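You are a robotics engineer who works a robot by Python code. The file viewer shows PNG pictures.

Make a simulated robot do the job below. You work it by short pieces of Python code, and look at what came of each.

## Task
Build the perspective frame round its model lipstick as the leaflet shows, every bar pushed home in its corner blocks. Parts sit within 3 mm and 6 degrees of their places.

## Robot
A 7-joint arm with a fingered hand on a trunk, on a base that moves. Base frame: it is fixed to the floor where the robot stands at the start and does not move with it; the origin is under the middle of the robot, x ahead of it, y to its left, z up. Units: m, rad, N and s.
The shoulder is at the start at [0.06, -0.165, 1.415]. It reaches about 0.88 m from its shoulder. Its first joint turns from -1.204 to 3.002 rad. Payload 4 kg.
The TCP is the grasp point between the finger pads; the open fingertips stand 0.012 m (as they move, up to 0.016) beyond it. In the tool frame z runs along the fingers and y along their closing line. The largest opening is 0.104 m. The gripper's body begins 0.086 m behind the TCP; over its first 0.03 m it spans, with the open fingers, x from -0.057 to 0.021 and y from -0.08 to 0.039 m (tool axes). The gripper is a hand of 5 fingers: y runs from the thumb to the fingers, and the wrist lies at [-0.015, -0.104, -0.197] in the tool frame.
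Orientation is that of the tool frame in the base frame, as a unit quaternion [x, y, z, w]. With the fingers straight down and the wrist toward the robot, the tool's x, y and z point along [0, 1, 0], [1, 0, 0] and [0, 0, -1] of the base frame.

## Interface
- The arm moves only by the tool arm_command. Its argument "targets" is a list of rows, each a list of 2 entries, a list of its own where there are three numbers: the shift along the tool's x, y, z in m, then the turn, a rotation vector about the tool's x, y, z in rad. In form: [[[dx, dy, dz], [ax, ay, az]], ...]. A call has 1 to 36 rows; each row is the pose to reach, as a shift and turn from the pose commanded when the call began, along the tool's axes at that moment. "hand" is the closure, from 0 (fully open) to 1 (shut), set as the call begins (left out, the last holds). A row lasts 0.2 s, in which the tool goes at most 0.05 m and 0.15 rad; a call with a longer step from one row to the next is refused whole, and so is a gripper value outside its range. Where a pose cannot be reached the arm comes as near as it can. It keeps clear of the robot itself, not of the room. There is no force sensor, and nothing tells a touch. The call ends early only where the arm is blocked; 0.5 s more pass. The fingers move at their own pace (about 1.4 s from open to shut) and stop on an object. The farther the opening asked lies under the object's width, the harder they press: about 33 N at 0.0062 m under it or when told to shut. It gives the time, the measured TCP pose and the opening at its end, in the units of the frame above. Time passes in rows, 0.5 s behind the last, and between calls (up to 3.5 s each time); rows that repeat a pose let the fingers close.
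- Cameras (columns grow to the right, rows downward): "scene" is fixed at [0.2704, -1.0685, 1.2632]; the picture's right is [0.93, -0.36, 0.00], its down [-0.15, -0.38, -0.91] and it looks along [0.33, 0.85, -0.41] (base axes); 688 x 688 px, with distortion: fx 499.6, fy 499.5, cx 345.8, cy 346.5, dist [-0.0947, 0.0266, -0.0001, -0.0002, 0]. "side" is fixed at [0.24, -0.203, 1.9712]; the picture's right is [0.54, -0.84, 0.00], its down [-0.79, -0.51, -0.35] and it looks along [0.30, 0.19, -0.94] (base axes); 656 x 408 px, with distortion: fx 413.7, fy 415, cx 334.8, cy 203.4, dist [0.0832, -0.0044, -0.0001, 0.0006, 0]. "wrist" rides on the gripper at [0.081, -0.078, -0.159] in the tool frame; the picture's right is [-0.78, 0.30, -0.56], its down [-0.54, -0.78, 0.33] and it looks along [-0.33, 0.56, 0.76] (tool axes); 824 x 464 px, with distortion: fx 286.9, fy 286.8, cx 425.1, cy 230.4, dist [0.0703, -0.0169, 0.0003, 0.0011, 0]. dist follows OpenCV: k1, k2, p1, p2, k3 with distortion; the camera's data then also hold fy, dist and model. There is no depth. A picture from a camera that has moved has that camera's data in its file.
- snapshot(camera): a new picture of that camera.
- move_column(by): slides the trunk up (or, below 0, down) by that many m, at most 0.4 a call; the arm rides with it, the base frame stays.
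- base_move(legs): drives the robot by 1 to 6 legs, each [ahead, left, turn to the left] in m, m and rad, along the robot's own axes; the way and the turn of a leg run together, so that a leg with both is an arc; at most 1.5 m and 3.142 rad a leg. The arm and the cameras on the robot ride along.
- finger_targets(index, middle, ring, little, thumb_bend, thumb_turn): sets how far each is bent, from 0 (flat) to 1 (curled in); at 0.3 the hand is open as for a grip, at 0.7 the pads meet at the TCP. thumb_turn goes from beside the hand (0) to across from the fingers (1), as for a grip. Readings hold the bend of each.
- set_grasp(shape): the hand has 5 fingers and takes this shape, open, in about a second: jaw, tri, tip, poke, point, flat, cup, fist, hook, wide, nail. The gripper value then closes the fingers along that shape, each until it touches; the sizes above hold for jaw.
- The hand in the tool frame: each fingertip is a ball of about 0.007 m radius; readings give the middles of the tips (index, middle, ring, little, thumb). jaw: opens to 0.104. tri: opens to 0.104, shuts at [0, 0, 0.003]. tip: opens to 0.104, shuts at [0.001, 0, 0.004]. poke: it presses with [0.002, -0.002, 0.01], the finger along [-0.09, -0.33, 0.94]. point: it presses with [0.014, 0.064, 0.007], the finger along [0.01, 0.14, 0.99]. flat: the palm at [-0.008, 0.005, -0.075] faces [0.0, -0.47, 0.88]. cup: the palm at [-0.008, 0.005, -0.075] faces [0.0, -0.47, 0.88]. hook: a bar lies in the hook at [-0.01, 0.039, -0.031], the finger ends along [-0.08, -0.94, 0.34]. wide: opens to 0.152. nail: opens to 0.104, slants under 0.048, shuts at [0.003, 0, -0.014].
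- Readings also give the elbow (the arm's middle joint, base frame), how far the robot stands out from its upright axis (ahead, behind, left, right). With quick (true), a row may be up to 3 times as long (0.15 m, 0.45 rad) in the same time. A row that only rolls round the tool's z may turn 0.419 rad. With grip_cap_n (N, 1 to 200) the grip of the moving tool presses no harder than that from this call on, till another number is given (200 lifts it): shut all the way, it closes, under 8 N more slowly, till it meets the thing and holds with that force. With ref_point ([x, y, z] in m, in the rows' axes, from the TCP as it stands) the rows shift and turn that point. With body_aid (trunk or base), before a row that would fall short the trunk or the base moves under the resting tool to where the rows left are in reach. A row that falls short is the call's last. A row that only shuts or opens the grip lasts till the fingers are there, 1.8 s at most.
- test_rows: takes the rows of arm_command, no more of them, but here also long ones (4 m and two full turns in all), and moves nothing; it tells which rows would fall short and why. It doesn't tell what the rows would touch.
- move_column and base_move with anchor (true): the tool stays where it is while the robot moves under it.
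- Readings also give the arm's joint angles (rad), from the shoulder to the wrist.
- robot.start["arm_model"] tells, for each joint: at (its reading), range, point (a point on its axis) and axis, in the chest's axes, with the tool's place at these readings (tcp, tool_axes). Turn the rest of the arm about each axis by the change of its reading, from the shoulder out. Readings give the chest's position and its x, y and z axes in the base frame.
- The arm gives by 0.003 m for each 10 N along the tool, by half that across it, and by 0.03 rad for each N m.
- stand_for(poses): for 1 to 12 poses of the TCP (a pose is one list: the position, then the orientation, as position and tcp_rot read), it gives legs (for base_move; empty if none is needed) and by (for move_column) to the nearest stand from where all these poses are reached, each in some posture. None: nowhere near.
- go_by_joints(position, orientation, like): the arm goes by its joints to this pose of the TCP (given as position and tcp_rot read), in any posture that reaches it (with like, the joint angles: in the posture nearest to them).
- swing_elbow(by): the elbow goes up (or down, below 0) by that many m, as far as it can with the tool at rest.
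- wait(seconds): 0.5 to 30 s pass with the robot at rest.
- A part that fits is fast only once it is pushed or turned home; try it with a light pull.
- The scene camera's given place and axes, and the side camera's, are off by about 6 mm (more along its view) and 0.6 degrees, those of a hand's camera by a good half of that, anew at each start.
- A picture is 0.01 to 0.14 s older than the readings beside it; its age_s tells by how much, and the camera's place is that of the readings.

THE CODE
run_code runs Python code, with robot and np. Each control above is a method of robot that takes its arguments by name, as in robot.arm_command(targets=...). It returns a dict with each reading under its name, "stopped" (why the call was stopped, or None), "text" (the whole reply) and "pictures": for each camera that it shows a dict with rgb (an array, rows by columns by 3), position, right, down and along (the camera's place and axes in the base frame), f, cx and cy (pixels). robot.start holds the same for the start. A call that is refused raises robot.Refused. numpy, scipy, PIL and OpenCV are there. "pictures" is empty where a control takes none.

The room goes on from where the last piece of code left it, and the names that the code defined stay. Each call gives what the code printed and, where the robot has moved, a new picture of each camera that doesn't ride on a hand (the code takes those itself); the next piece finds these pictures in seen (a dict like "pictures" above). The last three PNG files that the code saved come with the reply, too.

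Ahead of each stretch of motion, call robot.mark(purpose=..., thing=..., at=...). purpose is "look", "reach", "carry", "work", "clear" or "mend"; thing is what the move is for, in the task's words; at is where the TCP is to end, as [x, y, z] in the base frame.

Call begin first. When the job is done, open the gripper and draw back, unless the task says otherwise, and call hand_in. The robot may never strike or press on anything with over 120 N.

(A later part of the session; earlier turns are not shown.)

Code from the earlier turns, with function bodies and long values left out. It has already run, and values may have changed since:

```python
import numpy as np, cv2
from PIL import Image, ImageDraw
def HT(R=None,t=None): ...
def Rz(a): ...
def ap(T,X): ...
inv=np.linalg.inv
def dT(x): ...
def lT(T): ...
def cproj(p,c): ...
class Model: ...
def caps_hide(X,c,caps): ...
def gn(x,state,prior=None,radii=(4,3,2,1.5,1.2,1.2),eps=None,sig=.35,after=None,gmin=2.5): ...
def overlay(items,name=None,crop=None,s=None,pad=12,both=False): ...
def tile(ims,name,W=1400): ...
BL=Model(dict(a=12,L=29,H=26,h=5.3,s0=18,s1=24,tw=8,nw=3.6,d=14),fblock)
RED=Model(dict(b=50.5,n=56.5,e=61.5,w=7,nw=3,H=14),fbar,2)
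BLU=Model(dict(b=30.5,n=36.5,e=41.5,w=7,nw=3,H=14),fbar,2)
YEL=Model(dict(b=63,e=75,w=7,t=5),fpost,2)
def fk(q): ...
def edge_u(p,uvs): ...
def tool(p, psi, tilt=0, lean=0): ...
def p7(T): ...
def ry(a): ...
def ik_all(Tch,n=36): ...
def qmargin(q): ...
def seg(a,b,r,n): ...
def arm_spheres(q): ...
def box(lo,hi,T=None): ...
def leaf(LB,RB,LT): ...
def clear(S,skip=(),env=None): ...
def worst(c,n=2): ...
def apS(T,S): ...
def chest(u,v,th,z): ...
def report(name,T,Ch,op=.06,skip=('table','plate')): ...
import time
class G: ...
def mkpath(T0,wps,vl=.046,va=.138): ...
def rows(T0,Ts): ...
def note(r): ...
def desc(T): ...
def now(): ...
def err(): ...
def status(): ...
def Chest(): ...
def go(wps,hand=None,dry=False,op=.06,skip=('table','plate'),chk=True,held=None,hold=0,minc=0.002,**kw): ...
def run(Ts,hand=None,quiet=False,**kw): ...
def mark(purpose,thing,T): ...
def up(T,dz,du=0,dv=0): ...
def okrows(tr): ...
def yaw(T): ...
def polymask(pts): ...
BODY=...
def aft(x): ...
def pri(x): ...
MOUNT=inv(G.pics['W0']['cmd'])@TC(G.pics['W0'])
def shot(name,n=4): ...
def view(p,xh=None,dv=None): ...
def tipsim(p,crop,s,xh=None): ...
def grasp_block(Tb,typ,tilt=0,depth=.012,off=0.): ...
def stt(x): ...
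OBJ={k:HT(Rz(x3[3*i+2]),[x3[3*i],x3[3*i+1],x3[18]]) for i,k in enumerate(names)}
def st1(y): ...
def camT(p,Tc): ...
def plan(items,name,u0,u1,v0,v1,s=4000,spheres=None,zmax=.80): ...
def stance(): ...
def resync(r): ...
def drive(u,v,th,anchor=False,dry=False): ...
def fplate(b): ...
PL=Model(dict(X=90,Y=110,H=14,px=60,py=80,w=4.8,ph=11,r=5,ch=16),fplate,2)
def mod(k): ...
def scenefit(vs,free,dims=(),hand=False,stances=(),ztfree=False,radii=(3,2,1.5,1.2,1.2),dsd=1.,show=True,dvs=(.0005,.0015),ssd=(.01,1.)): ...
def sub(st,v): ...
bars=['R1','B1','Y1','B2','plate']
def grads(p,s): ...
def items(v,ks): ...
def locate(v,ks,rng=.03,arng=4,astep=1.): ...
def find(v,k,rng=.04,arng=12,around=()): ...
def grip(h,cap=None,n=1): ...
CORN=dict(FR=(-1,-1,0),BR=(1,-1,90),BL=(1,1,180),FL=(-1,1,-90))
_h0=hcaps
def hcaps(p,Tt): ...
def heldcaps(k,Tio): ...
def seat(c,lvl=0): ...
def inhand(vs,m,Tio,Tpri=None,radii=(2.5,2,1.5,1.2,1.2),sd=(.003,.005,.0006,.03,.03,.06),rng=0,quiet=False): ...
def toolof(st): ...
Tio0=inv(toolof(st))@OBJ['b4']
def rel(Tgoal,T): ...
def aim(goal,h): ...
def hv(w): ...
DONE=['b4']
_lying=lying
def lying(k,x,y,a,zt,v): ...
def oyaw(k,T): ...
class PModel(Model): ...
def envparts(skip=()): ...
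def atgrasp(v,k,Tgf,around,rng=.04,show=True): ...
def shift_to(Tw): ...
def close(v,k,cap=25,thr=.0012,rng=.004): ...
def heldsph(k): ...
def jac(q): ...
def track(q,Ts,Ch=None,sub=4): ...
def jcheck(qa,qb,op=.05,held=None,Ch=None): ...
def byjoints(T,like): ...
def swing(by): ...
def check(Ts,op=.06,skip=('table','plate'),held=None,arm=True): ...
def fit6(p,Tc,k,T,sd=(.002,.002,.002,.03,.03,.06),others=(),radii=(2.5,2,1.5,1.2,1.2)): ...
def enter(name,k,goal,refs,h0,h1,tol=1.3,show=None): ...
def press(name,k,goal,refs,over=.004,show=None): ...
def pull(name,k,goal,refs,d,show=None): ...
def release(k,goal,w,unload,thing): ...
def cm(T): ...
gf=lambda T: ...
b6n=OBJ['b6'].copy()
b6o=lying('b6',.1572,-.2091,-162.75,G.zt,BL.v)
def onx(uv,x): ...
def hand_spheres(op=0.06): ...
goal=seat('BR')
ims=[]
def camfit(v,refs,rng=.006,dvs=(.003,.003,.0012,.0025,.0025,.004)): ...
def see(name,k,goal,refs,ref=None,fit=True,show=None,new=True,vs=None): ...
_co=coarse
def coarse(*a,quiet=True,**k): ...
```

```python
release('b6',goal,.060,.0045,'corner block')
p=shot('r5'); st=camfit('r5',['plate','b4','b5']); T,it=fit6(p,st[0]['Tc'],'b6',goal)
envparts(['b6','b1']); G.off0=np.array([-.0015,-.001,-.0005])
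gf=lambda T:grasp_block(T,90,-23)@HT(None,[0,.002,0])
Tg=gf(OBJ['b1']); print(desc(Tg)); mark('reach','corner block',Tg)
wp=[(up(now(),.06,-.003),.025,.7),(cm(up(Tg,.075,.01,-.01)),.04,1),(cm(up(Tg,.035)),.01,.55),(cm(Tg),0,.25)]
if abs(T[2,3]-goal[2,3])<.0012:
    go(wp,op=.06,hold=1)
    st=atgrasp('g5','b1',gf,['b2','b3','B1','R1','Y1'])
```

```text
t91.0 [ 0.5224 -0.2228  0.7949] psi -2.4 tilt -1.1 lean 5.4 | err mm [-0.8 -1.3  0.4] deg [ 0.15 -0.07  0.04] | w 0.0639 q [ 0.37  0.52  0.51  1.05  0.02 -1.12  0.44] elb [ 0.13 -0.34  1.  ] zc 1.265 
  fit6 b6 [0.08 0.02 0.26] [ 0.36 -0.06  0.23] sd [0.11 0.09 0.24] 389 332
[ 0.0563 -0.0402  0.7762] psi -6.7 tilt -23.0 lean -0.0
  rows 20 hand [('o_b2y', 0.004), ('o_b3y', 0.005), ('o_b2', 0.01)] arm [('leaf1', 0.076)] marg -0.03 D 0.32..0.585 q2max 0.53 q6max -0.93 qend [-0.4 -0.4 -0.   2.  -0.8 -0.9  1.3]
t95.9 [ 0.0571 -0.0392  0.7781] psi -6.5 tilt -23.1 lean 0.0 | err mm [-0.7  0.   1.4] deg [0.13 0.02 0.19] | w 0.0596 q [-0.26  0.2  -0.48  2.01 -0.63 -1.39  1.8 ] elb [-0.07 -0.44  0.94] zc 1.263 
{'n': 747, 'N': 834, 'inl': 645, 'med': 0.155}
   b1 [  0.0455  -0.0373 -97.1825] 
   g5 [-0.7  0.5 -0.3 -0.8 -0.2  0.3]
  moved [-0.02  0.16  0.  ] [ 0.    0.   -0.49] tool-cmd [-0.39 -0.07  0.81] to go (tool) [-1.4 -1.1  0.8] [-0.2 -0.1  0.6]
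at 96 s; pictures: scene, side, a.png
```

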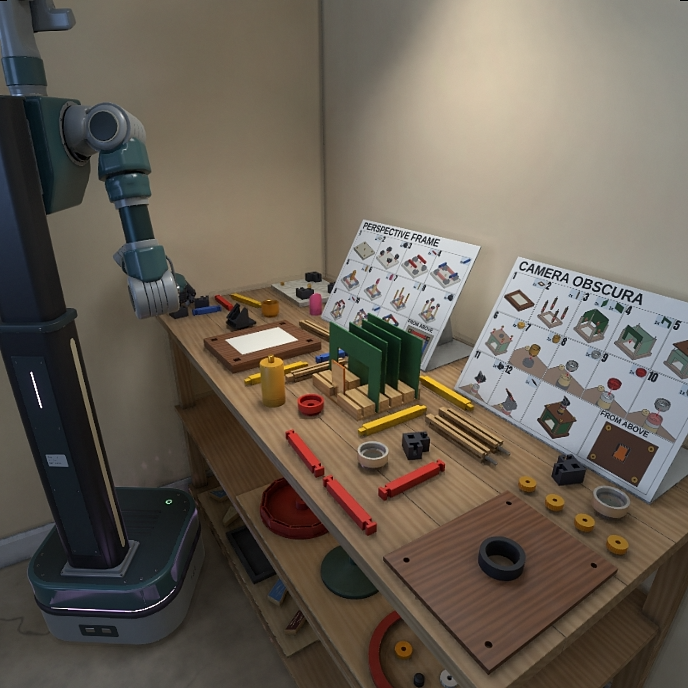

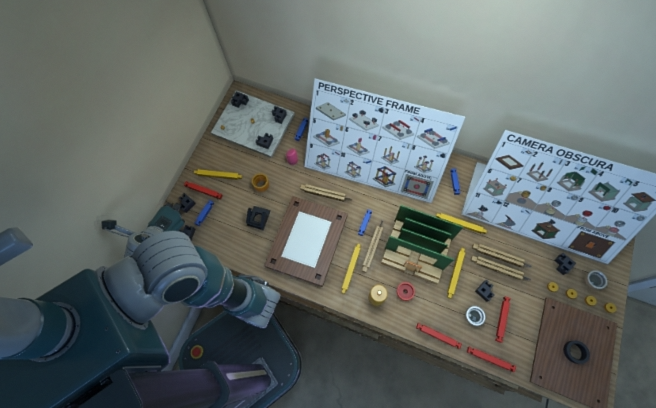

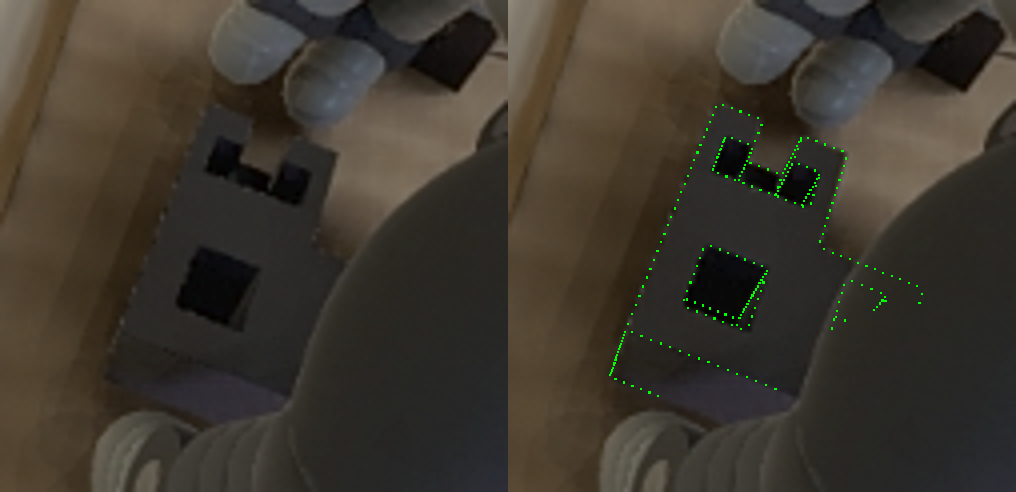

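```python
it=close('g5c','b1',cap=16)
goal=seat('FL'); Tp=cm(goal@inv(G.Tio)); print(desc(Tp)); envparts(['b1'])
mark('carry','corner block',Tp); N=now()
wp=[(up(N,.06,0,-.002),.025,.7),(up(Tp,.05,-.03,0),.03,1),(up(Tp,.025),.008,.4),(up(Tp,.0145),0,.15)]
go(wp,op=.042,held=heldsph('b'),hold=1)
G.ref=[0,0,-.026]; refs=['plate','b4','b5','b6','Y1']
st=see('s1','b1',goal,refs,show='a.png')
```

```text
t98.6 [ 0.056  -0.0406  0.7743] psi -7.3 tilt -23.1 lean 0.0 | err mm [-0.6 -0.5 -1.1] deg [ 0.2  -0.1   0.09] | w 0.0365 q [-0.26  0.21 -0.5   2.   -0.64 -1.4   1.83] elb [-0.07 -0.44  0.94] zc 1.263 
  tips [[8.7, 24.4, 4.9], [-7.6, 24.9, 4.3], [-0.5, -29.1, 3.0]] [0.57, 0.56, 0.95, 0.96, 0.54, 1.0]
  inhand ['g5c'] d mm [ 0.7 -0.3 -0.3] deg [ 0.3 -0.3 -0.4] sd [0.27 0.33 0.57] [0.58 0.47 0.33] 208 164 0.202
[ 0.4242 -0.0619  0.7937] psi -2.3 tilt -23.3 lean -0.1
  rows 16 hand [('o_b2y', 0.013), ('o_b2', 0.013), ('o_b3y', 0.015)] arm [('wallL', 0.094)] marg 0.34 D 0.34..0.528 q2max 0.65 q6max -0.94 qend [ 0.2  0.6 -0.1  1.4  0.2 -0.9  1.3]
t102.7 [ 0.4237 -0.0618  0.8092] psi -2.2 tilt -23.2 lean 0.1 | err mm [-0.5  0.1  1. ] deg [-0.04  0.23  0.1 ] | w 0.0342 q [ 0.16  0.64 -0.05  1.43  0.22 -0.95  1.27] elb [ 0.12 -0.41  1.  ] zc 1.264 
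  s1 part-goal [ 0.37 -1.57 15.16] [ 1.28 -0.31  0.61] | tool-cmd [-1.16 -2.75  0.27] | inhand [ 0.5 -0.4 -0.2] [ 0.1  0.9 -1. ]
at 103 s; pictures: scene, side, a.png
```

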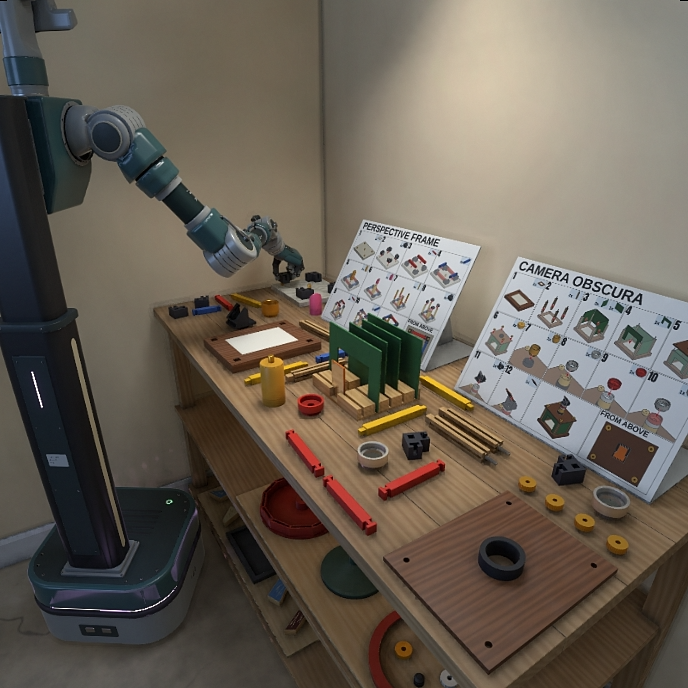

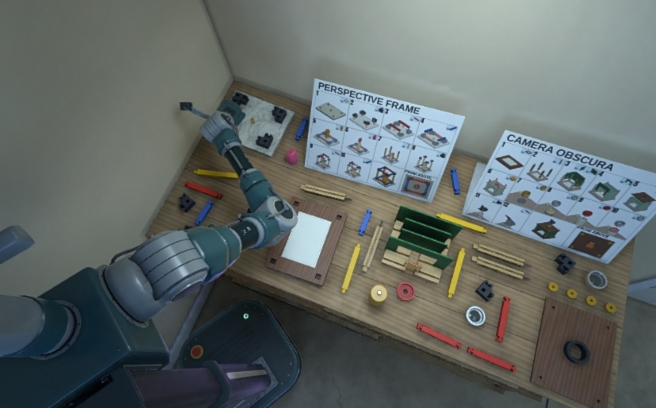

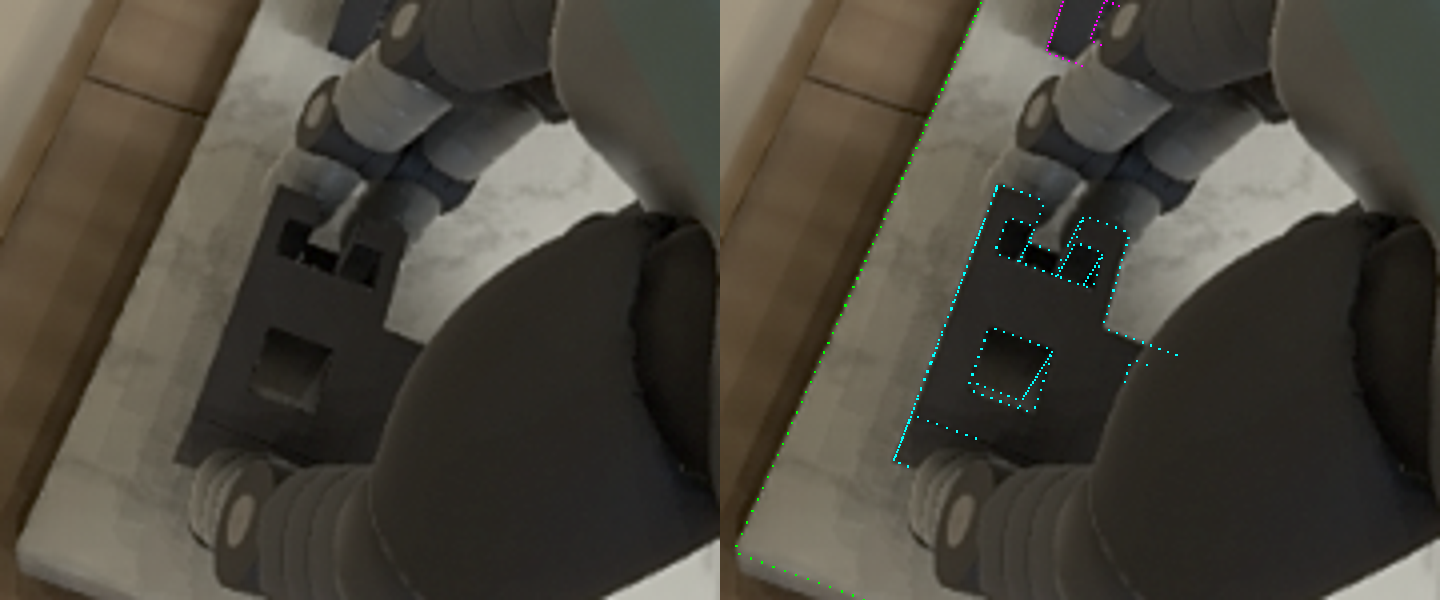

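```python
G.sd=(.003,.005,.0006,.008,.005,.06); see('s1','b1',goal,refs,new=False)
mark('work','corner block',goal@inv(G.Tio))
if enter('s2','b1',goal,refs,.013,.0055,tol=1.6):
    press('s3','b1',goal,refs,.004)
    if abs(G.off[0][2])<1.2:
        release('b1',goal,.058,.0045,'corner block')
        p=shot('s4'); st=camfit('s4',refs); T,it=fit6(p,st[0]['Tc'],'b1',goal)
```

```text
s1 part-goal [ 0.4  -1.79 15.08] [ 0.65 -0.32  0.46] | tool-cmd [-1.16 -2.75  0.27] | inhand [ 0.5 -0.3 -0.2] [ 0.   0.3 -0.8]
  s2 part-goal [ 0.52 -0.01  4.92] [ 0.19 -0.21  0.2 ] | tool-cmd [-0.86 -2.81  0.02] | inhand [ 0.4 -0.2  0.1] [-0.   0.2 -1.1]
  s3 part-goal [ 0.52  0.34 -0.96] [ 0.32 -0.28  0.1 ] | tool-cmd [-1.26 -2.22  2.69] | inhand [ 0.3  0.2 -0.4] [ 0.1  0.3 -0.9]
t107.3 [ 0.4218 -0.0613  0.7932] psi -2.6 tilt -23.0 lean 0.3 | err mm [-2.1 -1.3 -1. ] deg [0.37 0.12 0.09] | w 0.0575 q [ 0.17  0.62 -0.06  1.39  0.19 -0.93  1.28] elb [ 0.12 -0.4   0.99] zc 1.266 
  fit6 b1 [-0.09  0.01 -0.27] [ 0.54 -0.13  0.38] sd [0.07 0.23 0.57] 221 179
at 107 s; pictures: scene, side
```

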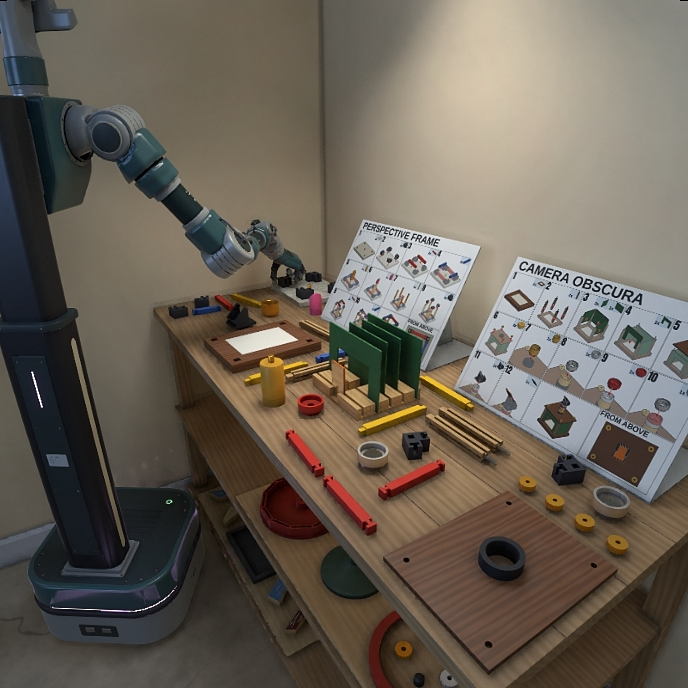

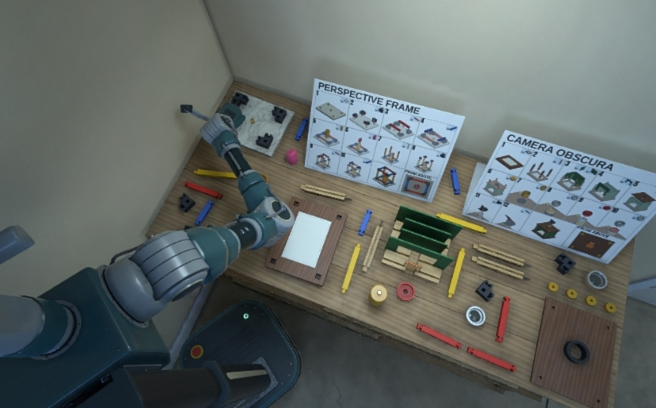

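```python
def grasp_bar(Tb,psi,tilt=0,depth=.0052,off=0.,dy=.002):
    a=yaw(Tb); ps=min((a+90*s+360*n for s in(1,-1) for n in(-1,0,1)),key=lambda x:abs(x-psi))
    return tool(ap(Tb,[off,0,-depth]),ps,tilt)@HT(None,[0,dy,-.0037])
envparts(['b1','R1']); G.off0=np.array([-.001,-.001,0])
gf=lambda T:grasp_bar(T,0,-10,dy=.002)
Tg=gf(OBJ['R1']); print(desc(Tg)); mark('reach','red bar',Tg)
N=now(); go([(up(N,.04),0,.6)],op=.058,dry=True)
wp=[(up(N,.058,-.003),.02,.7),(cm(up(Tg,.075,.02,0)),.04,1),(cm(up(Tg,.035)),.01,.55),(cm(Tg),0,.22)]
def go2(wps,hand,at,op0,op1,hold=1,minc=.002,**kw):
    """one flowing path; the opening changes once the hand is clear (row 'at')"""
    Ts=mkpath(now(),wps); Ts+=[Ts[-1]]*hold; c1,_=check(Ts[:at+2],op0); c2,_=check(Ts,op1,**kw); tr=robot.test_rows(targets=rows(now(),Ts[:36]))
    if min(c1,c2)<minc: raise RuntimeError('clearance')
    if not okrows(tr): raise RuntimeError(tr['text'])
    run(Ts[:at],quiet=True); return run(Ts[at:],hand=hand)
Ts=mkpath(now(),wp); print(np.round([T[:3,3] for T in Ts],3)); check(Ts,.032)
```

```text
[ 0.1958 -0.0977  0.7725] psi 0.3 tilt -10.0 lean -0.0
  rows 3 hand [('o_b5', 0.025), ('wallL', 0.041), ('o_b5y', 0.043)] arm [('wallL', 0.11)] marg 0.98 D 0.51..0.529 q2max 0.66 q6max -0.96 qend [ 0.2  0.7 -0.   1.5  0.2 -1.   1.3]
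  test: every row is in reach
fingertips at the last pose, as now bent (base frame): [[0.676, 0.543, 0.834], [0.679, 0.528, 0.827], [0.644, 0.481, 0.878], [0.645, 0.468, 0.88], [0.606, 0.522, 0.831]]
[[ 0.423 -0.06   0.808]
 [ 0.421 -0.06   0.838]
 [ 0.393 -0.065  0.852]
 [ 0.349 -0.073  0.851]
 [ 0.305 -0.081  0.85 ]
 [ 0.261 -0.089  0.849]
 [ 0.228 -0.094  0.844]
 [ 0.208 -0.097  0.83 ]
 [ 0.199 -0.097  0.811]
 [ 0.197 -0.097  0.801]
 [ 0.197 -0.097  0.791]
 [ 0.197 -0.097  0.781]
 [ 0.197 -0.097  0.772]]
  rows 13 hand [('o_Y1', 0.006), ('o_b3', 0.009), ('o_b3y', 0.009)] arm [('holder', 0.109)] marg 0.43 D 0.37..0.527 q2max 0.67 q6max -0.97 qend [-0.2  0.5 -0.3  2.  -0.2 -1.4  1.5]
at 107 s; pictures: scene, side
```

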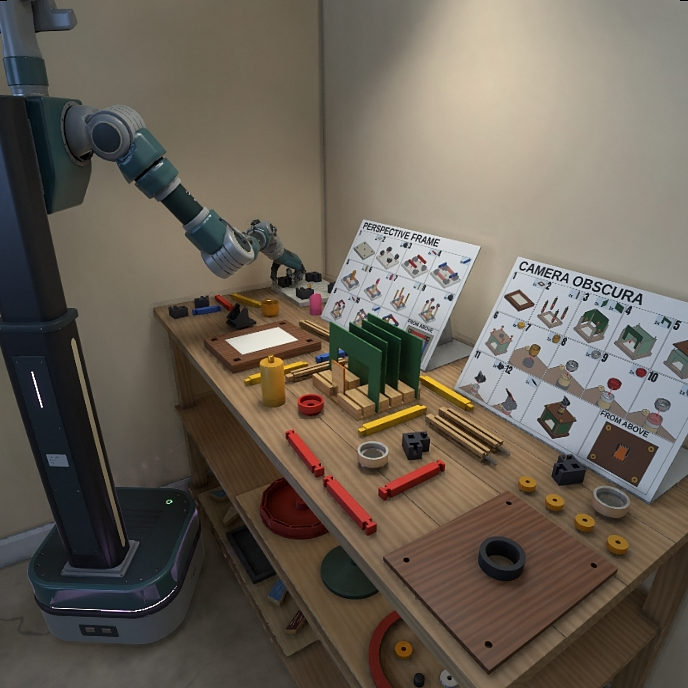

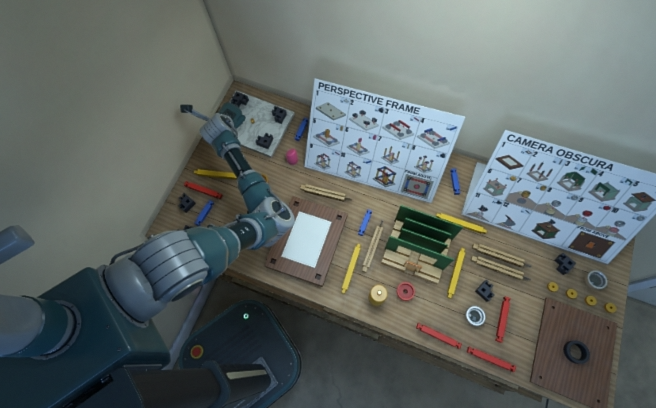

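```python
def hover_find(v,k,around,rng=.04):
    p=shot(v); T0_=OBJ[k].copy(); st=camfit(v,around+[k]); Tc=st[0]['Tc']; G.Tt=toolof(st); G.off0=rel(now(),G.Tt)[0]/1000
    it=[s for s in st if s['k']==k]; T=coarse(it,OBJ[k][:3,3],rng,9,.002,3.)@OBJ[k]; print('  ',G.cotxt.strip())
    f=lambda x:[dict(it[0],T=HT(None,[x[0],x[1],0])@HT(None,T[:3,3])@HT(Rz(x[2]))@HT(None,-T[:3,3])@T)]
    x,info=gn(np.zeros(3),f,prior=lambda x:x/[.003,.003,3],radii=(2,1.5,1.2,1.2)); OBJ[k]=f(x)[0]['T']
    print('  ',k,'moved',*rel(T0_,OBJ[k]),'inl',info['inl'],info['N'],'tool-cmd',np.round(G.off0*1000,1)); return f(x)
go([(up(N,.058,-.003),.02,.7),(cm(up(Tg,.075,.02,0)),.03,1),(cm(up(Tg,.058)),0,.6)],op=.058)
it=hover_find('h6','R1',['b2','b3','B1','Y1','plate'])
Tg=gf(OBJ['R1'])
go([(cm(up(Tg,.03)),.005,.3),(cm(Tg),0,.22)],hand=hv(.031),op=.031,hold=1)
st=atgrasp('g6','R1',gf,['b3','B1','Y1'],rng=.01)
```

```text
rows 9 hand [('o_b5', 0.027), ('o_b3', 0.036), ('o_b3y', 0.036)] arm [('wallL', 0.11)] marg 0.40 D 0.36..0.527 q2max 0.67 q6max -0.96 qend [-0.1  0.5 -0.2  2.1 -0.1 -1.5  1.5]
t109.7 [ 0.1942 -0.0977  0.8295] psi 0.1 tilt -10.4 lean 0.2 | err mm [-2.5 -1.1 -1. ] deg [ 0.39  0.18 -0.16] | w 0.0582 q [-0.15  0.55 -0.24  2.11 -0.13 -1.54  1.47] elb [ 0.04 -0.46  0.97] zc 1.266 
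   coarse [-0.0004  0.0003 -0.6   ] score 0.64
   R1 moved [-0.04  0.22 -0.  ] [0.   0.   0.04] inl 154 187 tool-cmd [-3.  -0.7 -1.8]
  rows 7 hand [('o_Y1', 0.006), ('o_b3', 0.012), ('o_b3y', 0.012)] arm [('holder', 0.109)] marg 0.44 D 0.37..0.403 q2max 0.54 q6max -1.38 qend [-0.2  0.5 -0.3  2.  -0.2 -1.4  1.5]
t111.5 [ 0.1982 -0.099   0.7735] psi 0.1 tilt -10.5 lean 0.1 | err mm [-0.6 -2.2 -0.8] deg [ 0.47  0.09 -0.21] | w 0.0295 q [-0.17  0.52 -0.27  1.96 -0.18 -1.38  1.53] elb [ 0.04 -0.46  0.97] zc 1.265 
{'n': 700, 'N': 808, 'inl': 556, 'med': 0.229}
   R1 [  0.1958  -0.0966 -89.2332] 
   g6 [ 0.2  0.9 -0.3 -2.  -0.   0.3]
  moved [2.06 0.23 0.  ] [0.   0.   0.47] tool-cmd [-1.08 -1.98 -1.13] to go (tool) [1.4 0.1 0.9] [ 0.3 -0.4 -0.6]
at 111 s; pictures: scene, side, a.png
```

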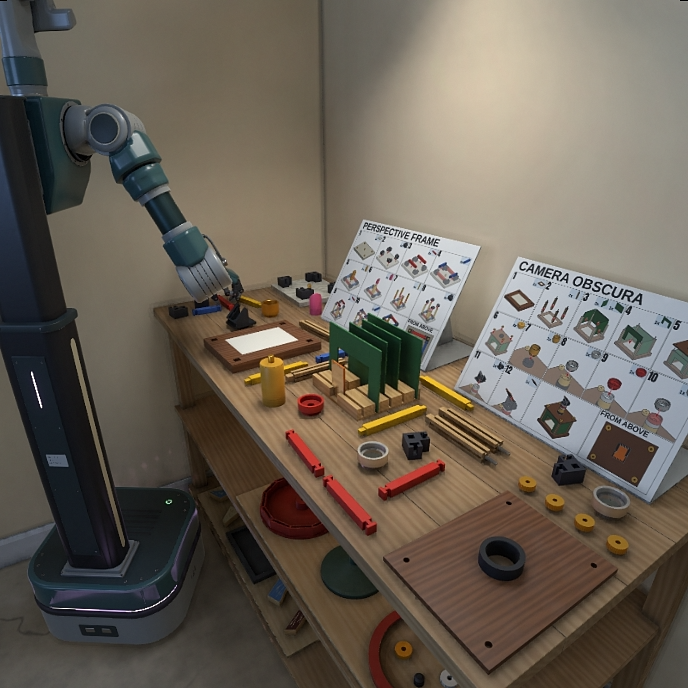

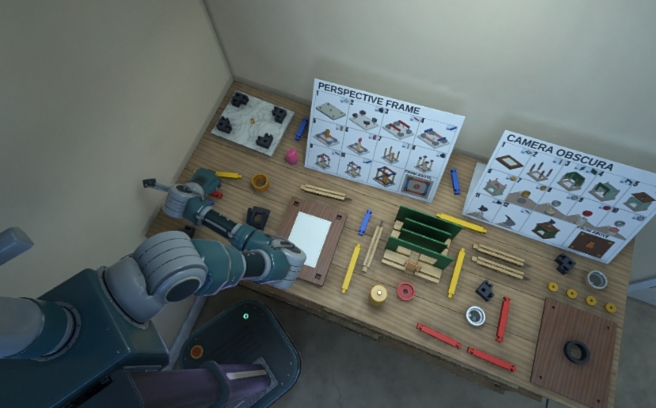

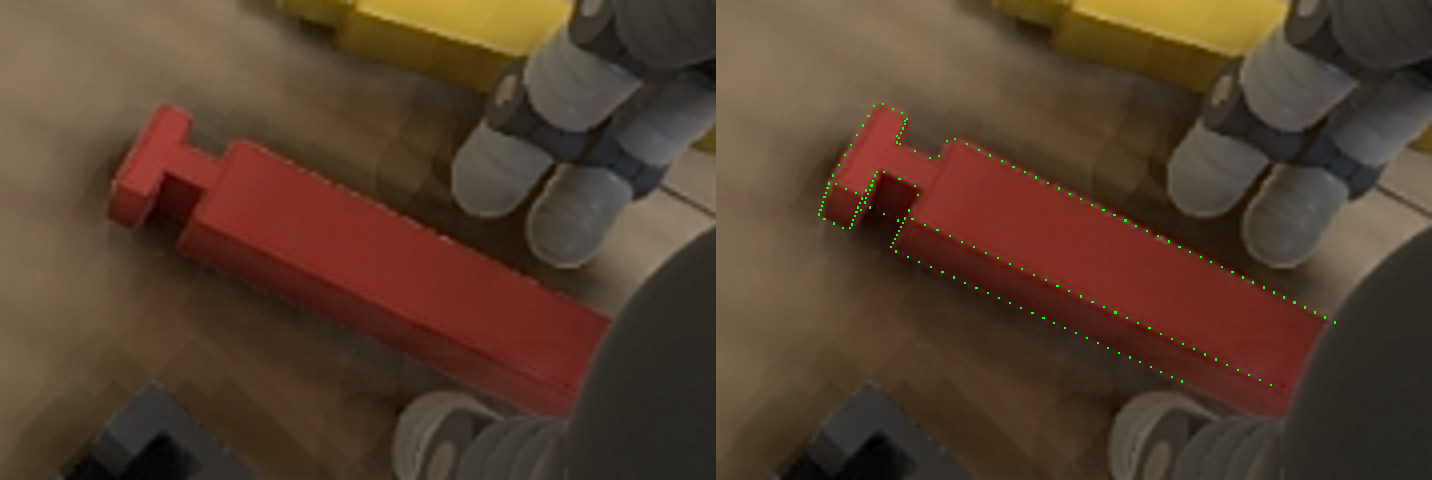

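```python
print(np.round(ap(inv(OBJ['R1'])@G.Tt,G.pics['g6']['tips'][[0,1,4]])*1000,1))
it=close('g6c','R1',cap=20,thr=.001); overlay(it,'b.png',s=4,both=True)
def barseat(k1,k2,Tcur):
    """pose of a bar between the facing slots of two blocks; the end order nearest to Tcur"""
    A,B=OBJ[k1],OBJ[k2]; d=B[:3,3]-A[:3,3]; d/=np.linalg.norm(d)
    def slot(T,d): a=max((T[:3,0],T[:3,1]),key=lambda x:x@d); return T[:3,3]+a*.021
    a,b=slot(A,d),slot(B,-d); x=b-a; L=np.linalg.norm(x); x/=L
    if x@Tcur[:3,0]<0: x=-x
    y=np.cross([0,0,1],x); y/=np.linalg.norm(y); G.span=L
    return HT(np.c_[x,y,np.cross(x,y)],(a+b)/2)
goal=barseat('b5','b6',OBJ['R1']); Tp=cm(goal@inv(G.Tio)); print(desc(Tp),G.span); envparts(['R1'])
mark('carry','red bar',Tp); N=now()
wp=[(up(N,.075),.025,.7),(up(Tp,.055,-.03,0),.025,1),(up(Tp,.03),.008,.35),(up(Tp,.0215),0,.15)]
go(wp,op=.016,held=heldsph('R'),hold=1)
G.ref=[0,0,-.0155]; refs=['plate','b4','b5','b6','b1']; G.crop=(230,130,520,350); G.cs=2.5
st=see('t1','R1',goal,refs,show='a.png')
```

```text
[[ -7.2  24.2  -3.5]
 [ 10.3  23.9  -5.9]
 [  1.3 -21.9  -3.6]]
t113.5 [ 0.1978 -0.0967  0.7737] psi 0.8 tilt -10.1 lean 0.3 | err mm [-1.1 -1.5  0.1] deg [ 0.51  0.18 -0.14] | w 0.0129 q [-0.16  0.52 -0.28  1.96 -0.18 -1.38  1.52] elb [ 0.04 -0.46  0.97] zc 1.265 
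  tips [[9.1, 11.2, 4.2], [-8.6, 11.9, 3.4], [0.1, -15.8, 2.6]] [0.66, 0.67, 0.95, 0.96, 0.63, 1.0]
  inhand ['g6c'] d mm [ 0.1 -1.4 -1. ] deg [-0.2  0.9 -0.1] sd [0.13 0.37 0.78] [0.61 0.8  0.39] 139 113 0.219
[ 0.535  -0.1439  0.8013] psi -1.9 tilt -9.1 lean 0.2 0.11733999999999999
  rows 16 hand [('o_b5y', 0.007), ('o_b6', 0.007), ('o_b5', 0.011)] arm [('holder', 0.111)] marg 0.40 D 0.36..0.593 q2max 0.81 q6max -0.97 qend [ 0.4  0.8 -0.1  1.   0.4 -1.   0.9]
t117.0 [ 0.5361 -0.1461  0.8224] psi -1.6 tilt -9.5 lean 0.3 | err mm [ 1.1 -2.2 -0.4] deg [0.41 0.1  0.32] | w 0.0098 q [ 0.38  0.78 -0.07  1.06  0.36 -0.97  0.91] elb [ 0.17 -0.38  1.04] zc 1.265 
  t1 part-goal [ 3.55 -3.02 21.09] [-2.93  2.11  3.1 ] | tool-cmd [-0.55 -2.75 -1.07] | inhand [-0.2  0.3  0.2] [ 2.3 -2.7 -2.4]
at 117 s; pictures: scene, side, b.png, a.png
```

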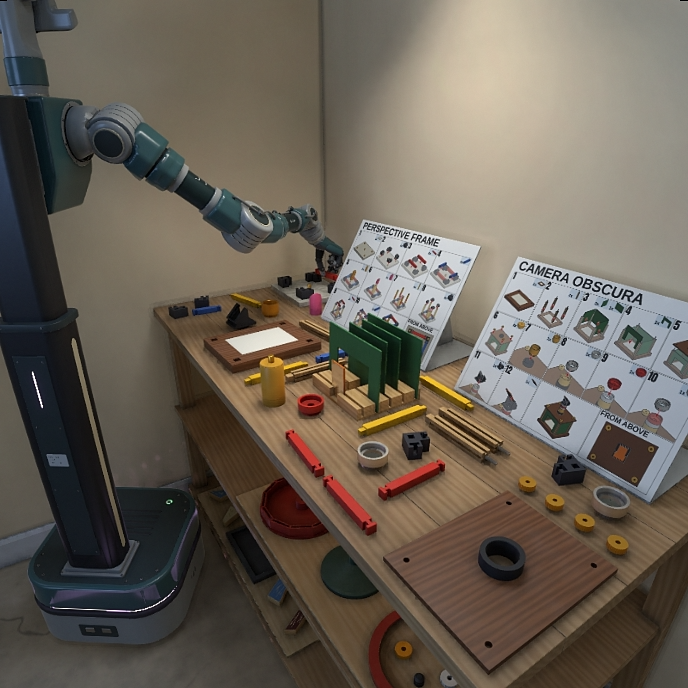

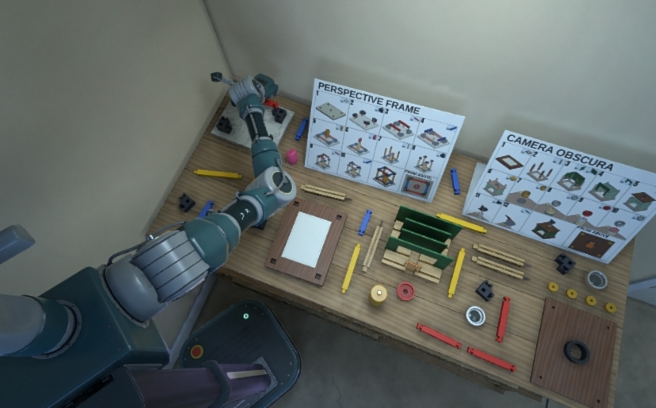

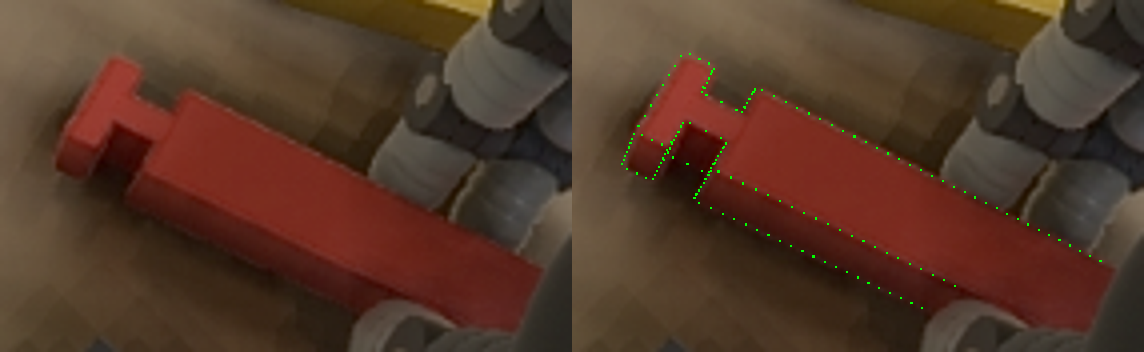

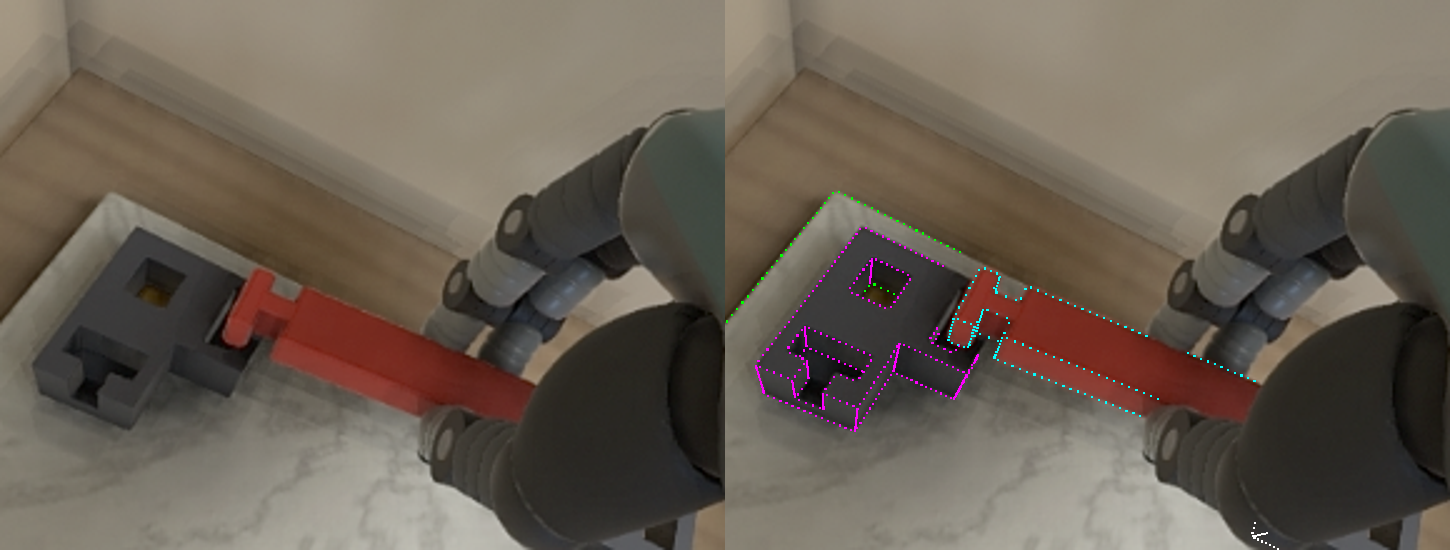

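```python
def big(v,crop,s):
    g=(255*(np.asarray(G.pics[v]['rgb'])/255.)**.7).astype('uint8'); im=Image.fromarray(g).crop(crop); return im.resize((im.width*s,im.height*s),Image.BICUBIC)
tile([big('t1',(305,222,385,292),9),big('p1',(100,30,180,100),9)],'a.png',1500)
```

```text
at 117 s; pictures: a.png
```

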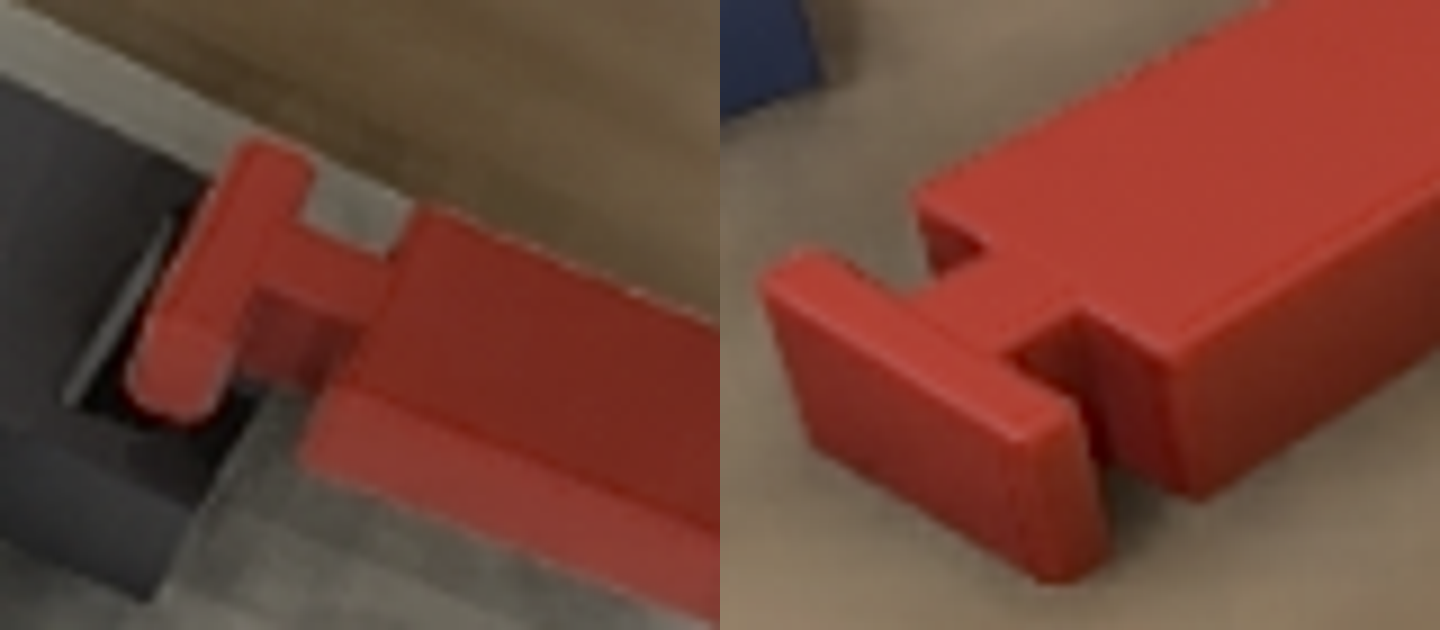

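```python
def _edge_normals(s):
    X=s.S@s.v; g=np.zeros_like(X); n=len(X)
    if not len(s.boxes): s.G=g; return
    def inside(Y): return ((Y[:,None]>s.boxes[None,:,0]-1e-7)&(Y[:,None]<s.boxes[None,:,1]+1e-7)).all(-1).any(1)
    ax=abs(s.D).argmax(1); b1=np.eye(3)[(ax+1)%3]; b2=np.eye(3)[(ax+2)%3]; cnt=np.zeros(n)
    for i in(1,-1):
        for j in(1,-1): d=i*b1+j*b2; m=inside(X+d*5e-5); cnt+=m; g-=d*m[:,None]
    g[(cnt!=1)|(abs(s.D).max(1)<.9999)]=0; s.G=g
def visible(p,Tc,m,T,others=(),caps=(),mask=None):
    c=ap(inv(T),Tc[:3,3]); S,D=m.samples(c); X=S@m.v; ok=~m.hides(X,c); Xw=ap(T,X)
    if 'rr' in m.names:
        if getattr(m,'_gs',None) is not m.S: _edge_normals(m); m._gs=m.S
        g=np.zeros_like(X); g[:len(m.G)]=m.G; d=c-X; n=np.cross(D,d); n/=np.linalg.norm(n,axis=1)[:,None]+1e-12; n*=np.sign((n*g).sum(1))[:,None]
        sil=(n*g>=-1e-9).all(1); n=np.where(sil[:,None],n,g/np.sqrt(2)); S=S.copy(); S[:,:,m.names.index('rr')]+=(n-g)*(abs(g).sum(1)>0)[:,None]/1000; X=S@m.v
    for m2,T2 in others:
        Ti=inv(T2); ok&=~m2.hides(ap(Ti,Xw),ap(Ti,Tc[:3,3]))
    if len(caps): ok&=~caps_hide(Xw,Tc[:3,3],caps)
    M=inv(Tc)@T; Xc=ap(M,X); uv=cproj(p,Xc); H,W=p['rgb'].shape[:2]
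    ok&=(Xc[:,2]>.02)&(uv[:,0]>4)&(uv[:,0]<W-5)&(uv[:,1]>4)&(uv[:,1]<H-5)&((Xc[:,0]**2+Xc[:,1]**2)<3.2*Xc[:,2]**2)
    if mask is not None: ok&=~mask[np.clip(uv[:,1].round().astype(int),0,H-1),np.clip(uv[:,0].round().astype(int),0,W-1)]
    t=cproj(p,ap(M,X+D*5e-4))-uv; t/=np.linalg.norm(t,axis=1)[:,None]+1e-12
    return S[ok],uv[ok],t[ok]
BODY=BODY|polymask(np.array([(431,322),(433,300),(440,283),(452,269),(470,259),(490,252),(520,250),(520,330),(470,364),(445,372),(428,350)])*1.5)
def _h0(p,Tt):
    t=p['tips']; c=[]; sh=p.get('shape','tri')
    for i in ((0,1) if sh!='tip' else (0,)):
        op=2*(t[i][1]-.007)+(.004 if p['w']<.045 and p['name'][0]!='h' else 0); x=t[i][0]; yf=op/2+.007
        dip=np.array([x,yf+.0045+.1*(.104-op),-.008]); pip=np.array([x,.033+.26*op,-.03]); c+=[(np.array([x,yf,t[i][2]]),dip,.0072),(dip,pip,.0085),(pip,np.array([x,.03,-.068]),.0098)]
    th=t[4]; op=2*(-th[1]-.009); ip=np.array([0,th[1]-.007,-.0176]); mc=np.array([0,-(.026+.33*op),-.05]); c+=[(th,ip,.0085),(ip,mc,.0105)]
    return [(ap(Tt,a),ap(Tt,b),r) for a,b,r in c]
def remodel(m,step,**k):
    d={a:float(b) for a,b in zip(m.names,m.v)}; d.update(k); return Model(d,m.fn,step)
def fbar2(b): return [(-b.b,b.b,-b.w,b.w,-b.H,b.o),(-b.e,b.e,-b.nw,b.nw,-b.H,b.o),(b.n,b.e,-b.hw,b.hw,-b.H,b.o),(-b.e,-b.n,-b.hw,b.hw,-b.H,b.o)],[]
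RED.fn=BLU.fn=fbar2
RED=remodel(RED,1.5,rr=.6,hw=7.85,w=7.75,H=15.5); BLU=remodel(BLU,1.5,rr=.6,hw=7.85,w=7.75,H=15.5); YEL=remodel(YEL,1.5,rr=.6); BL=remodel(BL,1.5,rr=.1)
NOW=dict(OBJ); DONE_=list(DONE)
OBJ['R1']=_lying('R1',.1938,-.097,-89.74,G.zt,RED.v)
OBJ['b1t']=_lying('b1',.0455,-.0374,-96.7,G.zt,BL.v); OBJ['b5t']=_lying('b5',.0858,-.2639,173.1,G.zt,BL.v); OBJ['b4t']=_lying('b4',.0648,-.2044,-89.35,G.zt,BL.v); OBJ['b6t']=b6o.copy(); OBJ['b6u']=b6n.copy()
VS={'W0':['b1t','b2','b3','b5t','b6t']+bars,'h1':['b1t','b2','b3','b5t','B1'],'h2':['b1t','b2','b3','b4t','b6t']+bars,'h3':['b1t','b2','b3','b4t','b6t']+bars,'g2':['b1t','b2','b3','b4t','R1','B1','Y1'],
 'p1h':['b1t','b2','b3','b6u']+bars,'p1':['R1','Y1','plate'],'p9':['R1','Y1','plate'],'g3':['b1t','b2','b5t','b6u','B1'],'g4':['b1t','b2','b3','b6u','B1'],'g5':['b1t','b3','R1','Y1'],'h6':['b3','R1','Y1','plate'],'q7':['plate'],'r5':['plate']}
for v in VS:
    if v not in('W0','h1','h2'): G.pics[v]['TB']=G.TB.copy()
for v in ('p9',): G.pics[v]['held']=heldcaps('b',Tio0)
G.pics['q7']['held']=[([0,0,.005],[0,0,.006],.035)]; G.pics['r5']['held']=[([0,0,.005],[0,0,.006],.035)]
t0=time.time()
free=['b1t','b2','b3','b4t','b5t','b6t','b6u']+bars
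st,Ds=scenefit(VS,free,dims=[BL,RED,BLU,YEL,PL],hand=True,ztfree=True,stances=[[v for v in VS if v not in('W0','h1','h2')]],radii=(6,4,3,2,1.5,1.2,1.2),dvs=(.0008,.002),dsd=.6)
print(time.time()-t0)
```

```text
{'n': 23558, 'N': 25998, 'inl': 21385, 'med': 0.118}
   b1t [  0.0456  -0.0375 -96.5753] 
   b2 [ 0.0419 -0.1236  8.1648] 
   b3 [ 0.1404 -0.0779 71.2192] 
   b4t [  0.0652  -0.2047 -89.2057] 
   b5t [  0.0866  -0.2643 173.309 ] 
   b6t [   0.1578   -0.2091 -162.5257] 
   b6u [   0.1641   -0.2078 -166.7809] 
   R1 [  0.1941  -0.0968 -89.5774] 
   B1 [ 0.1273 -0.1351 -5.6415] 
   Y1 [  0.2592  -0.1154 -75.1162] 
   B2 [ 0.5085 -0.3001  0.4883] 
   plate [ 0.4698 -0.1412 -1.6977] 
   {'a': 11.92, 'L': 29.91, 'H': 25.75, 'h': 5.25, 's0': 17.59, 's1': 24.43, 'tw': 8.4, 'nw': 3.47, 'd': 16.13, 'rr': 0.31}
   {'b': 49.55, 'n': 56.04, 'e': 61.74, 'w': 7.94, 'nw': 2.98, 'H': 15.57, 'rr': 1.12, 'hw': 7.7}
   {'b': 29.28, 'n': 36.37, 'e': 41.62, 'w': 7.73, 'nw': 2.79, 'H': 15.4, 'rr': 0.37, 'hw': 7.62}
   {'b': 64.59, 'e': 76.31, 'w': 7.7, 't': 4.39, 'rr': -0.34}
   {'X': 89.83, 'Y': 109.75, 'H': 17.18, 'px': 60.04, 'py': 79.89, 'w': 4.68, 'ph': 10.69, 'r': 5.79, 'ch': 13.88}
   xh [0.0034 0.0012 0.0001 0.0009 0.0011 0.0038] [0.0007 0.0004 0.0009 0.0009 0.0007 0.001 ]
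   zt [0.7598] [0.0011]
   ('s', 0) [ 0.0002  0.0004 -0.0002] 
   W0 [-0.1  0.   0.2  0.3 -0.6 -0.3]   h1 [ 0.5 -0.3  0.2 -0.5 -0.4  0.5]   h2 [ 0.5  0.5 -0.3 -0.2 -0.4  0. ]   h3 [-0.7  0.8 -0.6 -0.  -2.7  1.7]   g2 [-0.  -0.6  1.4  2.7  0.2  2.2]   p1h [-1.2  0.  -0.2 -1.5 -1.  -0.9]   p1 [ 0.5  0.2 -0.5 -0.4  1.7 -1.4]   p9 [-0.   0.5  0.2  0.7  1.3 -1.3]   g3 [0.5 1.3 0.4 0.8 1.1 0.3]   g4 [ 0.4 -1.3 -0.9 -0.5  0.9  1.7]   g5 [-0.5  0.3  0.1 -0.3 -0.6  0.6]   h6 [ 0.4 -0.3  1.3 -1.  -1.6 -1. ]   q7 [-0.   0.1  0.4 -1.2 -0.1 -0.7]   r5 [-0.3 -1.3 -1.8  0.8  2.6 -1.1]
85.03153896331787
at 117 s; pictures: none, as the robot has not moved
```

```python
G.TB=G.pics['r5']['TB'].copy()
for v,p in G.pics.items():
    if v not in('W0','h1','h2','g1'): p['TB']=G.TB.copy()
for k in('b1t','b4t','b5t','b6t','b6u'): del OBJ[k]
YEL.set(rr=.1,w=7.8,t=4.5); BLU.set(**{k:float(v) for k,v in RED.par().items() if k in('w','nw','H','rr','hw')},b=29.5,n=36.05,e=41.75)
def seat(c,lvl=0):
    sx,sy,a=CORN[c]; return OBJ['plate']@HT(Rz(a),[sx*.05995,sy*.0799,.0259+lvl*(.1296+.0259)])
LOW=dict(FR='b4',BL='b5',BR='b6',FL='b1')
for c,k in LOW.items(): OBJ[k]=seat(c)
def refit(vs,ks,refs,sd=(.001,.001,.0004,.005,.005,.05)):
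    its=[]
    for v in vs: its+= [s for s in camfit(v,refs)]
    for k in ks:
        it=[s for s in its if s['k']==k]; T=OBJ[k].copy(); f=lambda x:[dict(s,T=T@dT(x)) for s in it]
        try: x,info=gn(np.zeros(6),f,prior=lambda x:x/np.array(sd),radii=(2,1.5,1.2,1.2),gmin=1.5)
        except ValueError: print('  ',k,'not seen'); continue
        OBJ[k]=T@dT(x); print('  ',k,*rel(T,OBJ[k]),'sd',np.round(info['sd'][:3]*1000,2),round(np.degrees(info['sd'][5]),2),info['inl'],info['N'])
refit(['r5','t1'],['b4','b5','b6'],['plate','b4','b5','b6']); refit(['s4','t1','h6'],['b1'],['plate','b4','b5','b6','b1'])
st=camfit('g6',['b3','B1','Y1']); Tg6=toolof(st); it=[dict(st[0],m=RED,T=OBJ['R1'],others=())]
f=lambda x:[dict(it[0],T=_lying('R1',*x,G.zt,RED.v))]; x,info=gn([.1958,-.0966,-89.3],f,radii=(3,2,1.5,1.2)); print(x,info)
G.Tpri=inv(Tg6@dT([.0014,0,.0009,0,0,0]))@f(x)[0]['T']
for sd in((.003,.005,.001,.05,.05,.06),(.003,.005,.001,.05,.015,.06)):
    G.Tio,it=inhand('t1',RED,G.Tio,G.Tpri,sd=sd); 
G.sd=(.003,.005,.001,.05,.05,.06); goal=barseat('b5','b6',G.Tt@G.Tio); print(G.span)
see('t1','R1',goal,refs,new=False)
G.Tio,it=inhand('t1',RED,G.Tio,G.Tpri,sd=G.sd); overlay(it,'a.png',s=8,pad=6)
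```

```text
b4 [-0.06 -0.21  0.08] [ 0.13 -0.23  0.69] sd [0.06 0.18 0.34] 0.15 123 150
   b5 [ 0.08  0.16 -0.16] [-0.08  0.03  0.3 ] sd [0.04 0.05 0.09] 0.08 668 796
   b6 [-0.05  0.12  0.24] [0.08 0.14 0.01] sd [0.18 0.08 0.26] 0.22 166 186
   b1 [-0.16  0.06  0.13] [0.09 0.07 0.37] sd [0.04 0.04 0.07] 0.1 610 731
[  0.1961  -0.0966 -89.1082] {'n': 198, 'N': 217, 'inl': 173, 'med': 0.199, 'sd': array([0.0001, 0.0001, 0.128 ])}
  inhand ['t1'] d mm [-0.2  0.4  0.9] deg [ 2.4 -1.6 -2.2] sd [0.13 0.32 0.71] [0.53 0.69 0.35] 177 155 0.234
  inhand ['t1'] d mm [-0.2  0.4  1. ] deg [ 2.3 -0.8 -2.5] sd [0.12 0.33 0.72] [0.54 0.54 0.29] 176 154 0.254
0.11783864816667625
  t1 part-goal [ 3.59 -2.86 21.05] [-2.19  2.45  3.47] | tool-cmd [ 0.02 -1.36 -1.14] | inhand [-0.2  0.4  0.9] [ 2.4 -1.6 -2.2]
  inhand ['t1'] d mm [-0.2  0.4  0.9] deg [ 2.4 -1.6 -2.2] sd [0.13 0.32 0.71] [0.53 0.69 0.35] 177 155 0.234
at 117 s; pictures: a.png
```

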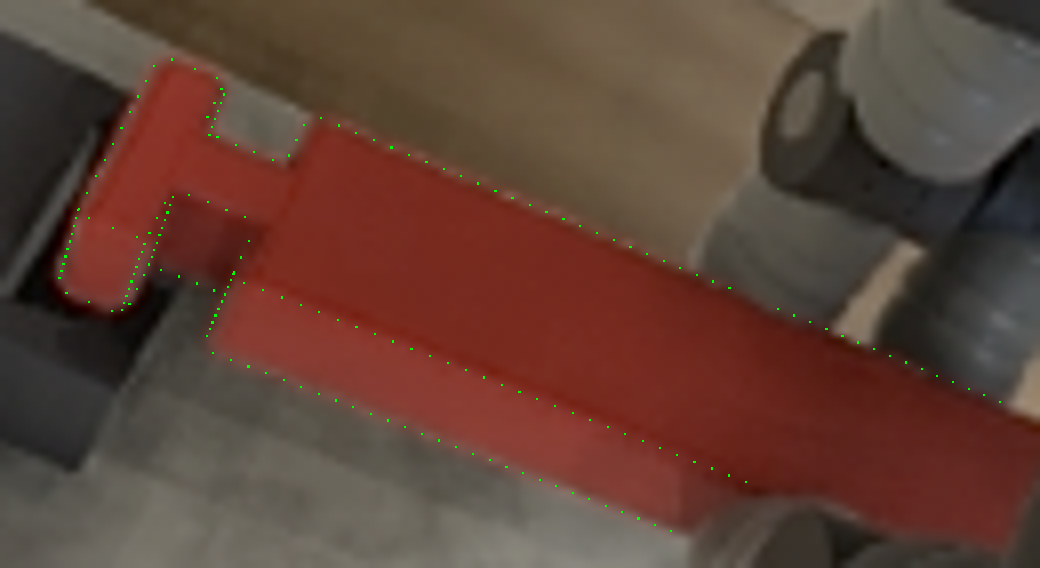

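```python
def ends(goal,k):
    e=mod(k).par()['e']/1000-.003; T=G.Tt@G.Tio; s=np.sign(G.Tio[0,0])
    print('    ends near',np.round((ap(T,[s*e,0,-.0155])-ap(goal,[s*e,0,-.0155]))*1000,1),'far',np.round((ap(T,[-s*e,0,-.0155])-ap(goal,[-s*e,0,-.0155]))*1000,1))
mark('work','red bar',goal@inv(G.Tio))
go([(aim(goal,.0188),0,.12)],chk=False,hold=1)
see('t2','R1',goal,refs,show='a.png'); ends(goal,'R1')
```

```text
t118.5 [ 0.5294 -0.142   0.8209] psi -5.4 tilt -11.3 lean -1.8 | err mm [-1.7 -0.7  0.2] deg [-0.13  0.33  0.04] | w 0.0098 q [ 0.34  0.75 -0.04  1.12  0.28 -0.97  1.03] elb [ 0.17 -0.39  1.04] zc 1.265 
  t2 part-goal [-1.5   0.38 19.4 ] [ 0.59  0.19 -0.17] | tool-cmd [-1.34 -1.31 -0.72] | inhand [0.  0.3 0.8] [ 2.3 -0.5 -2.1]
    ends near [-1.3  0.4 20. ] far [-1.7  0.4 18.8]
at 119 s; pictures: scene, side, a.png
```

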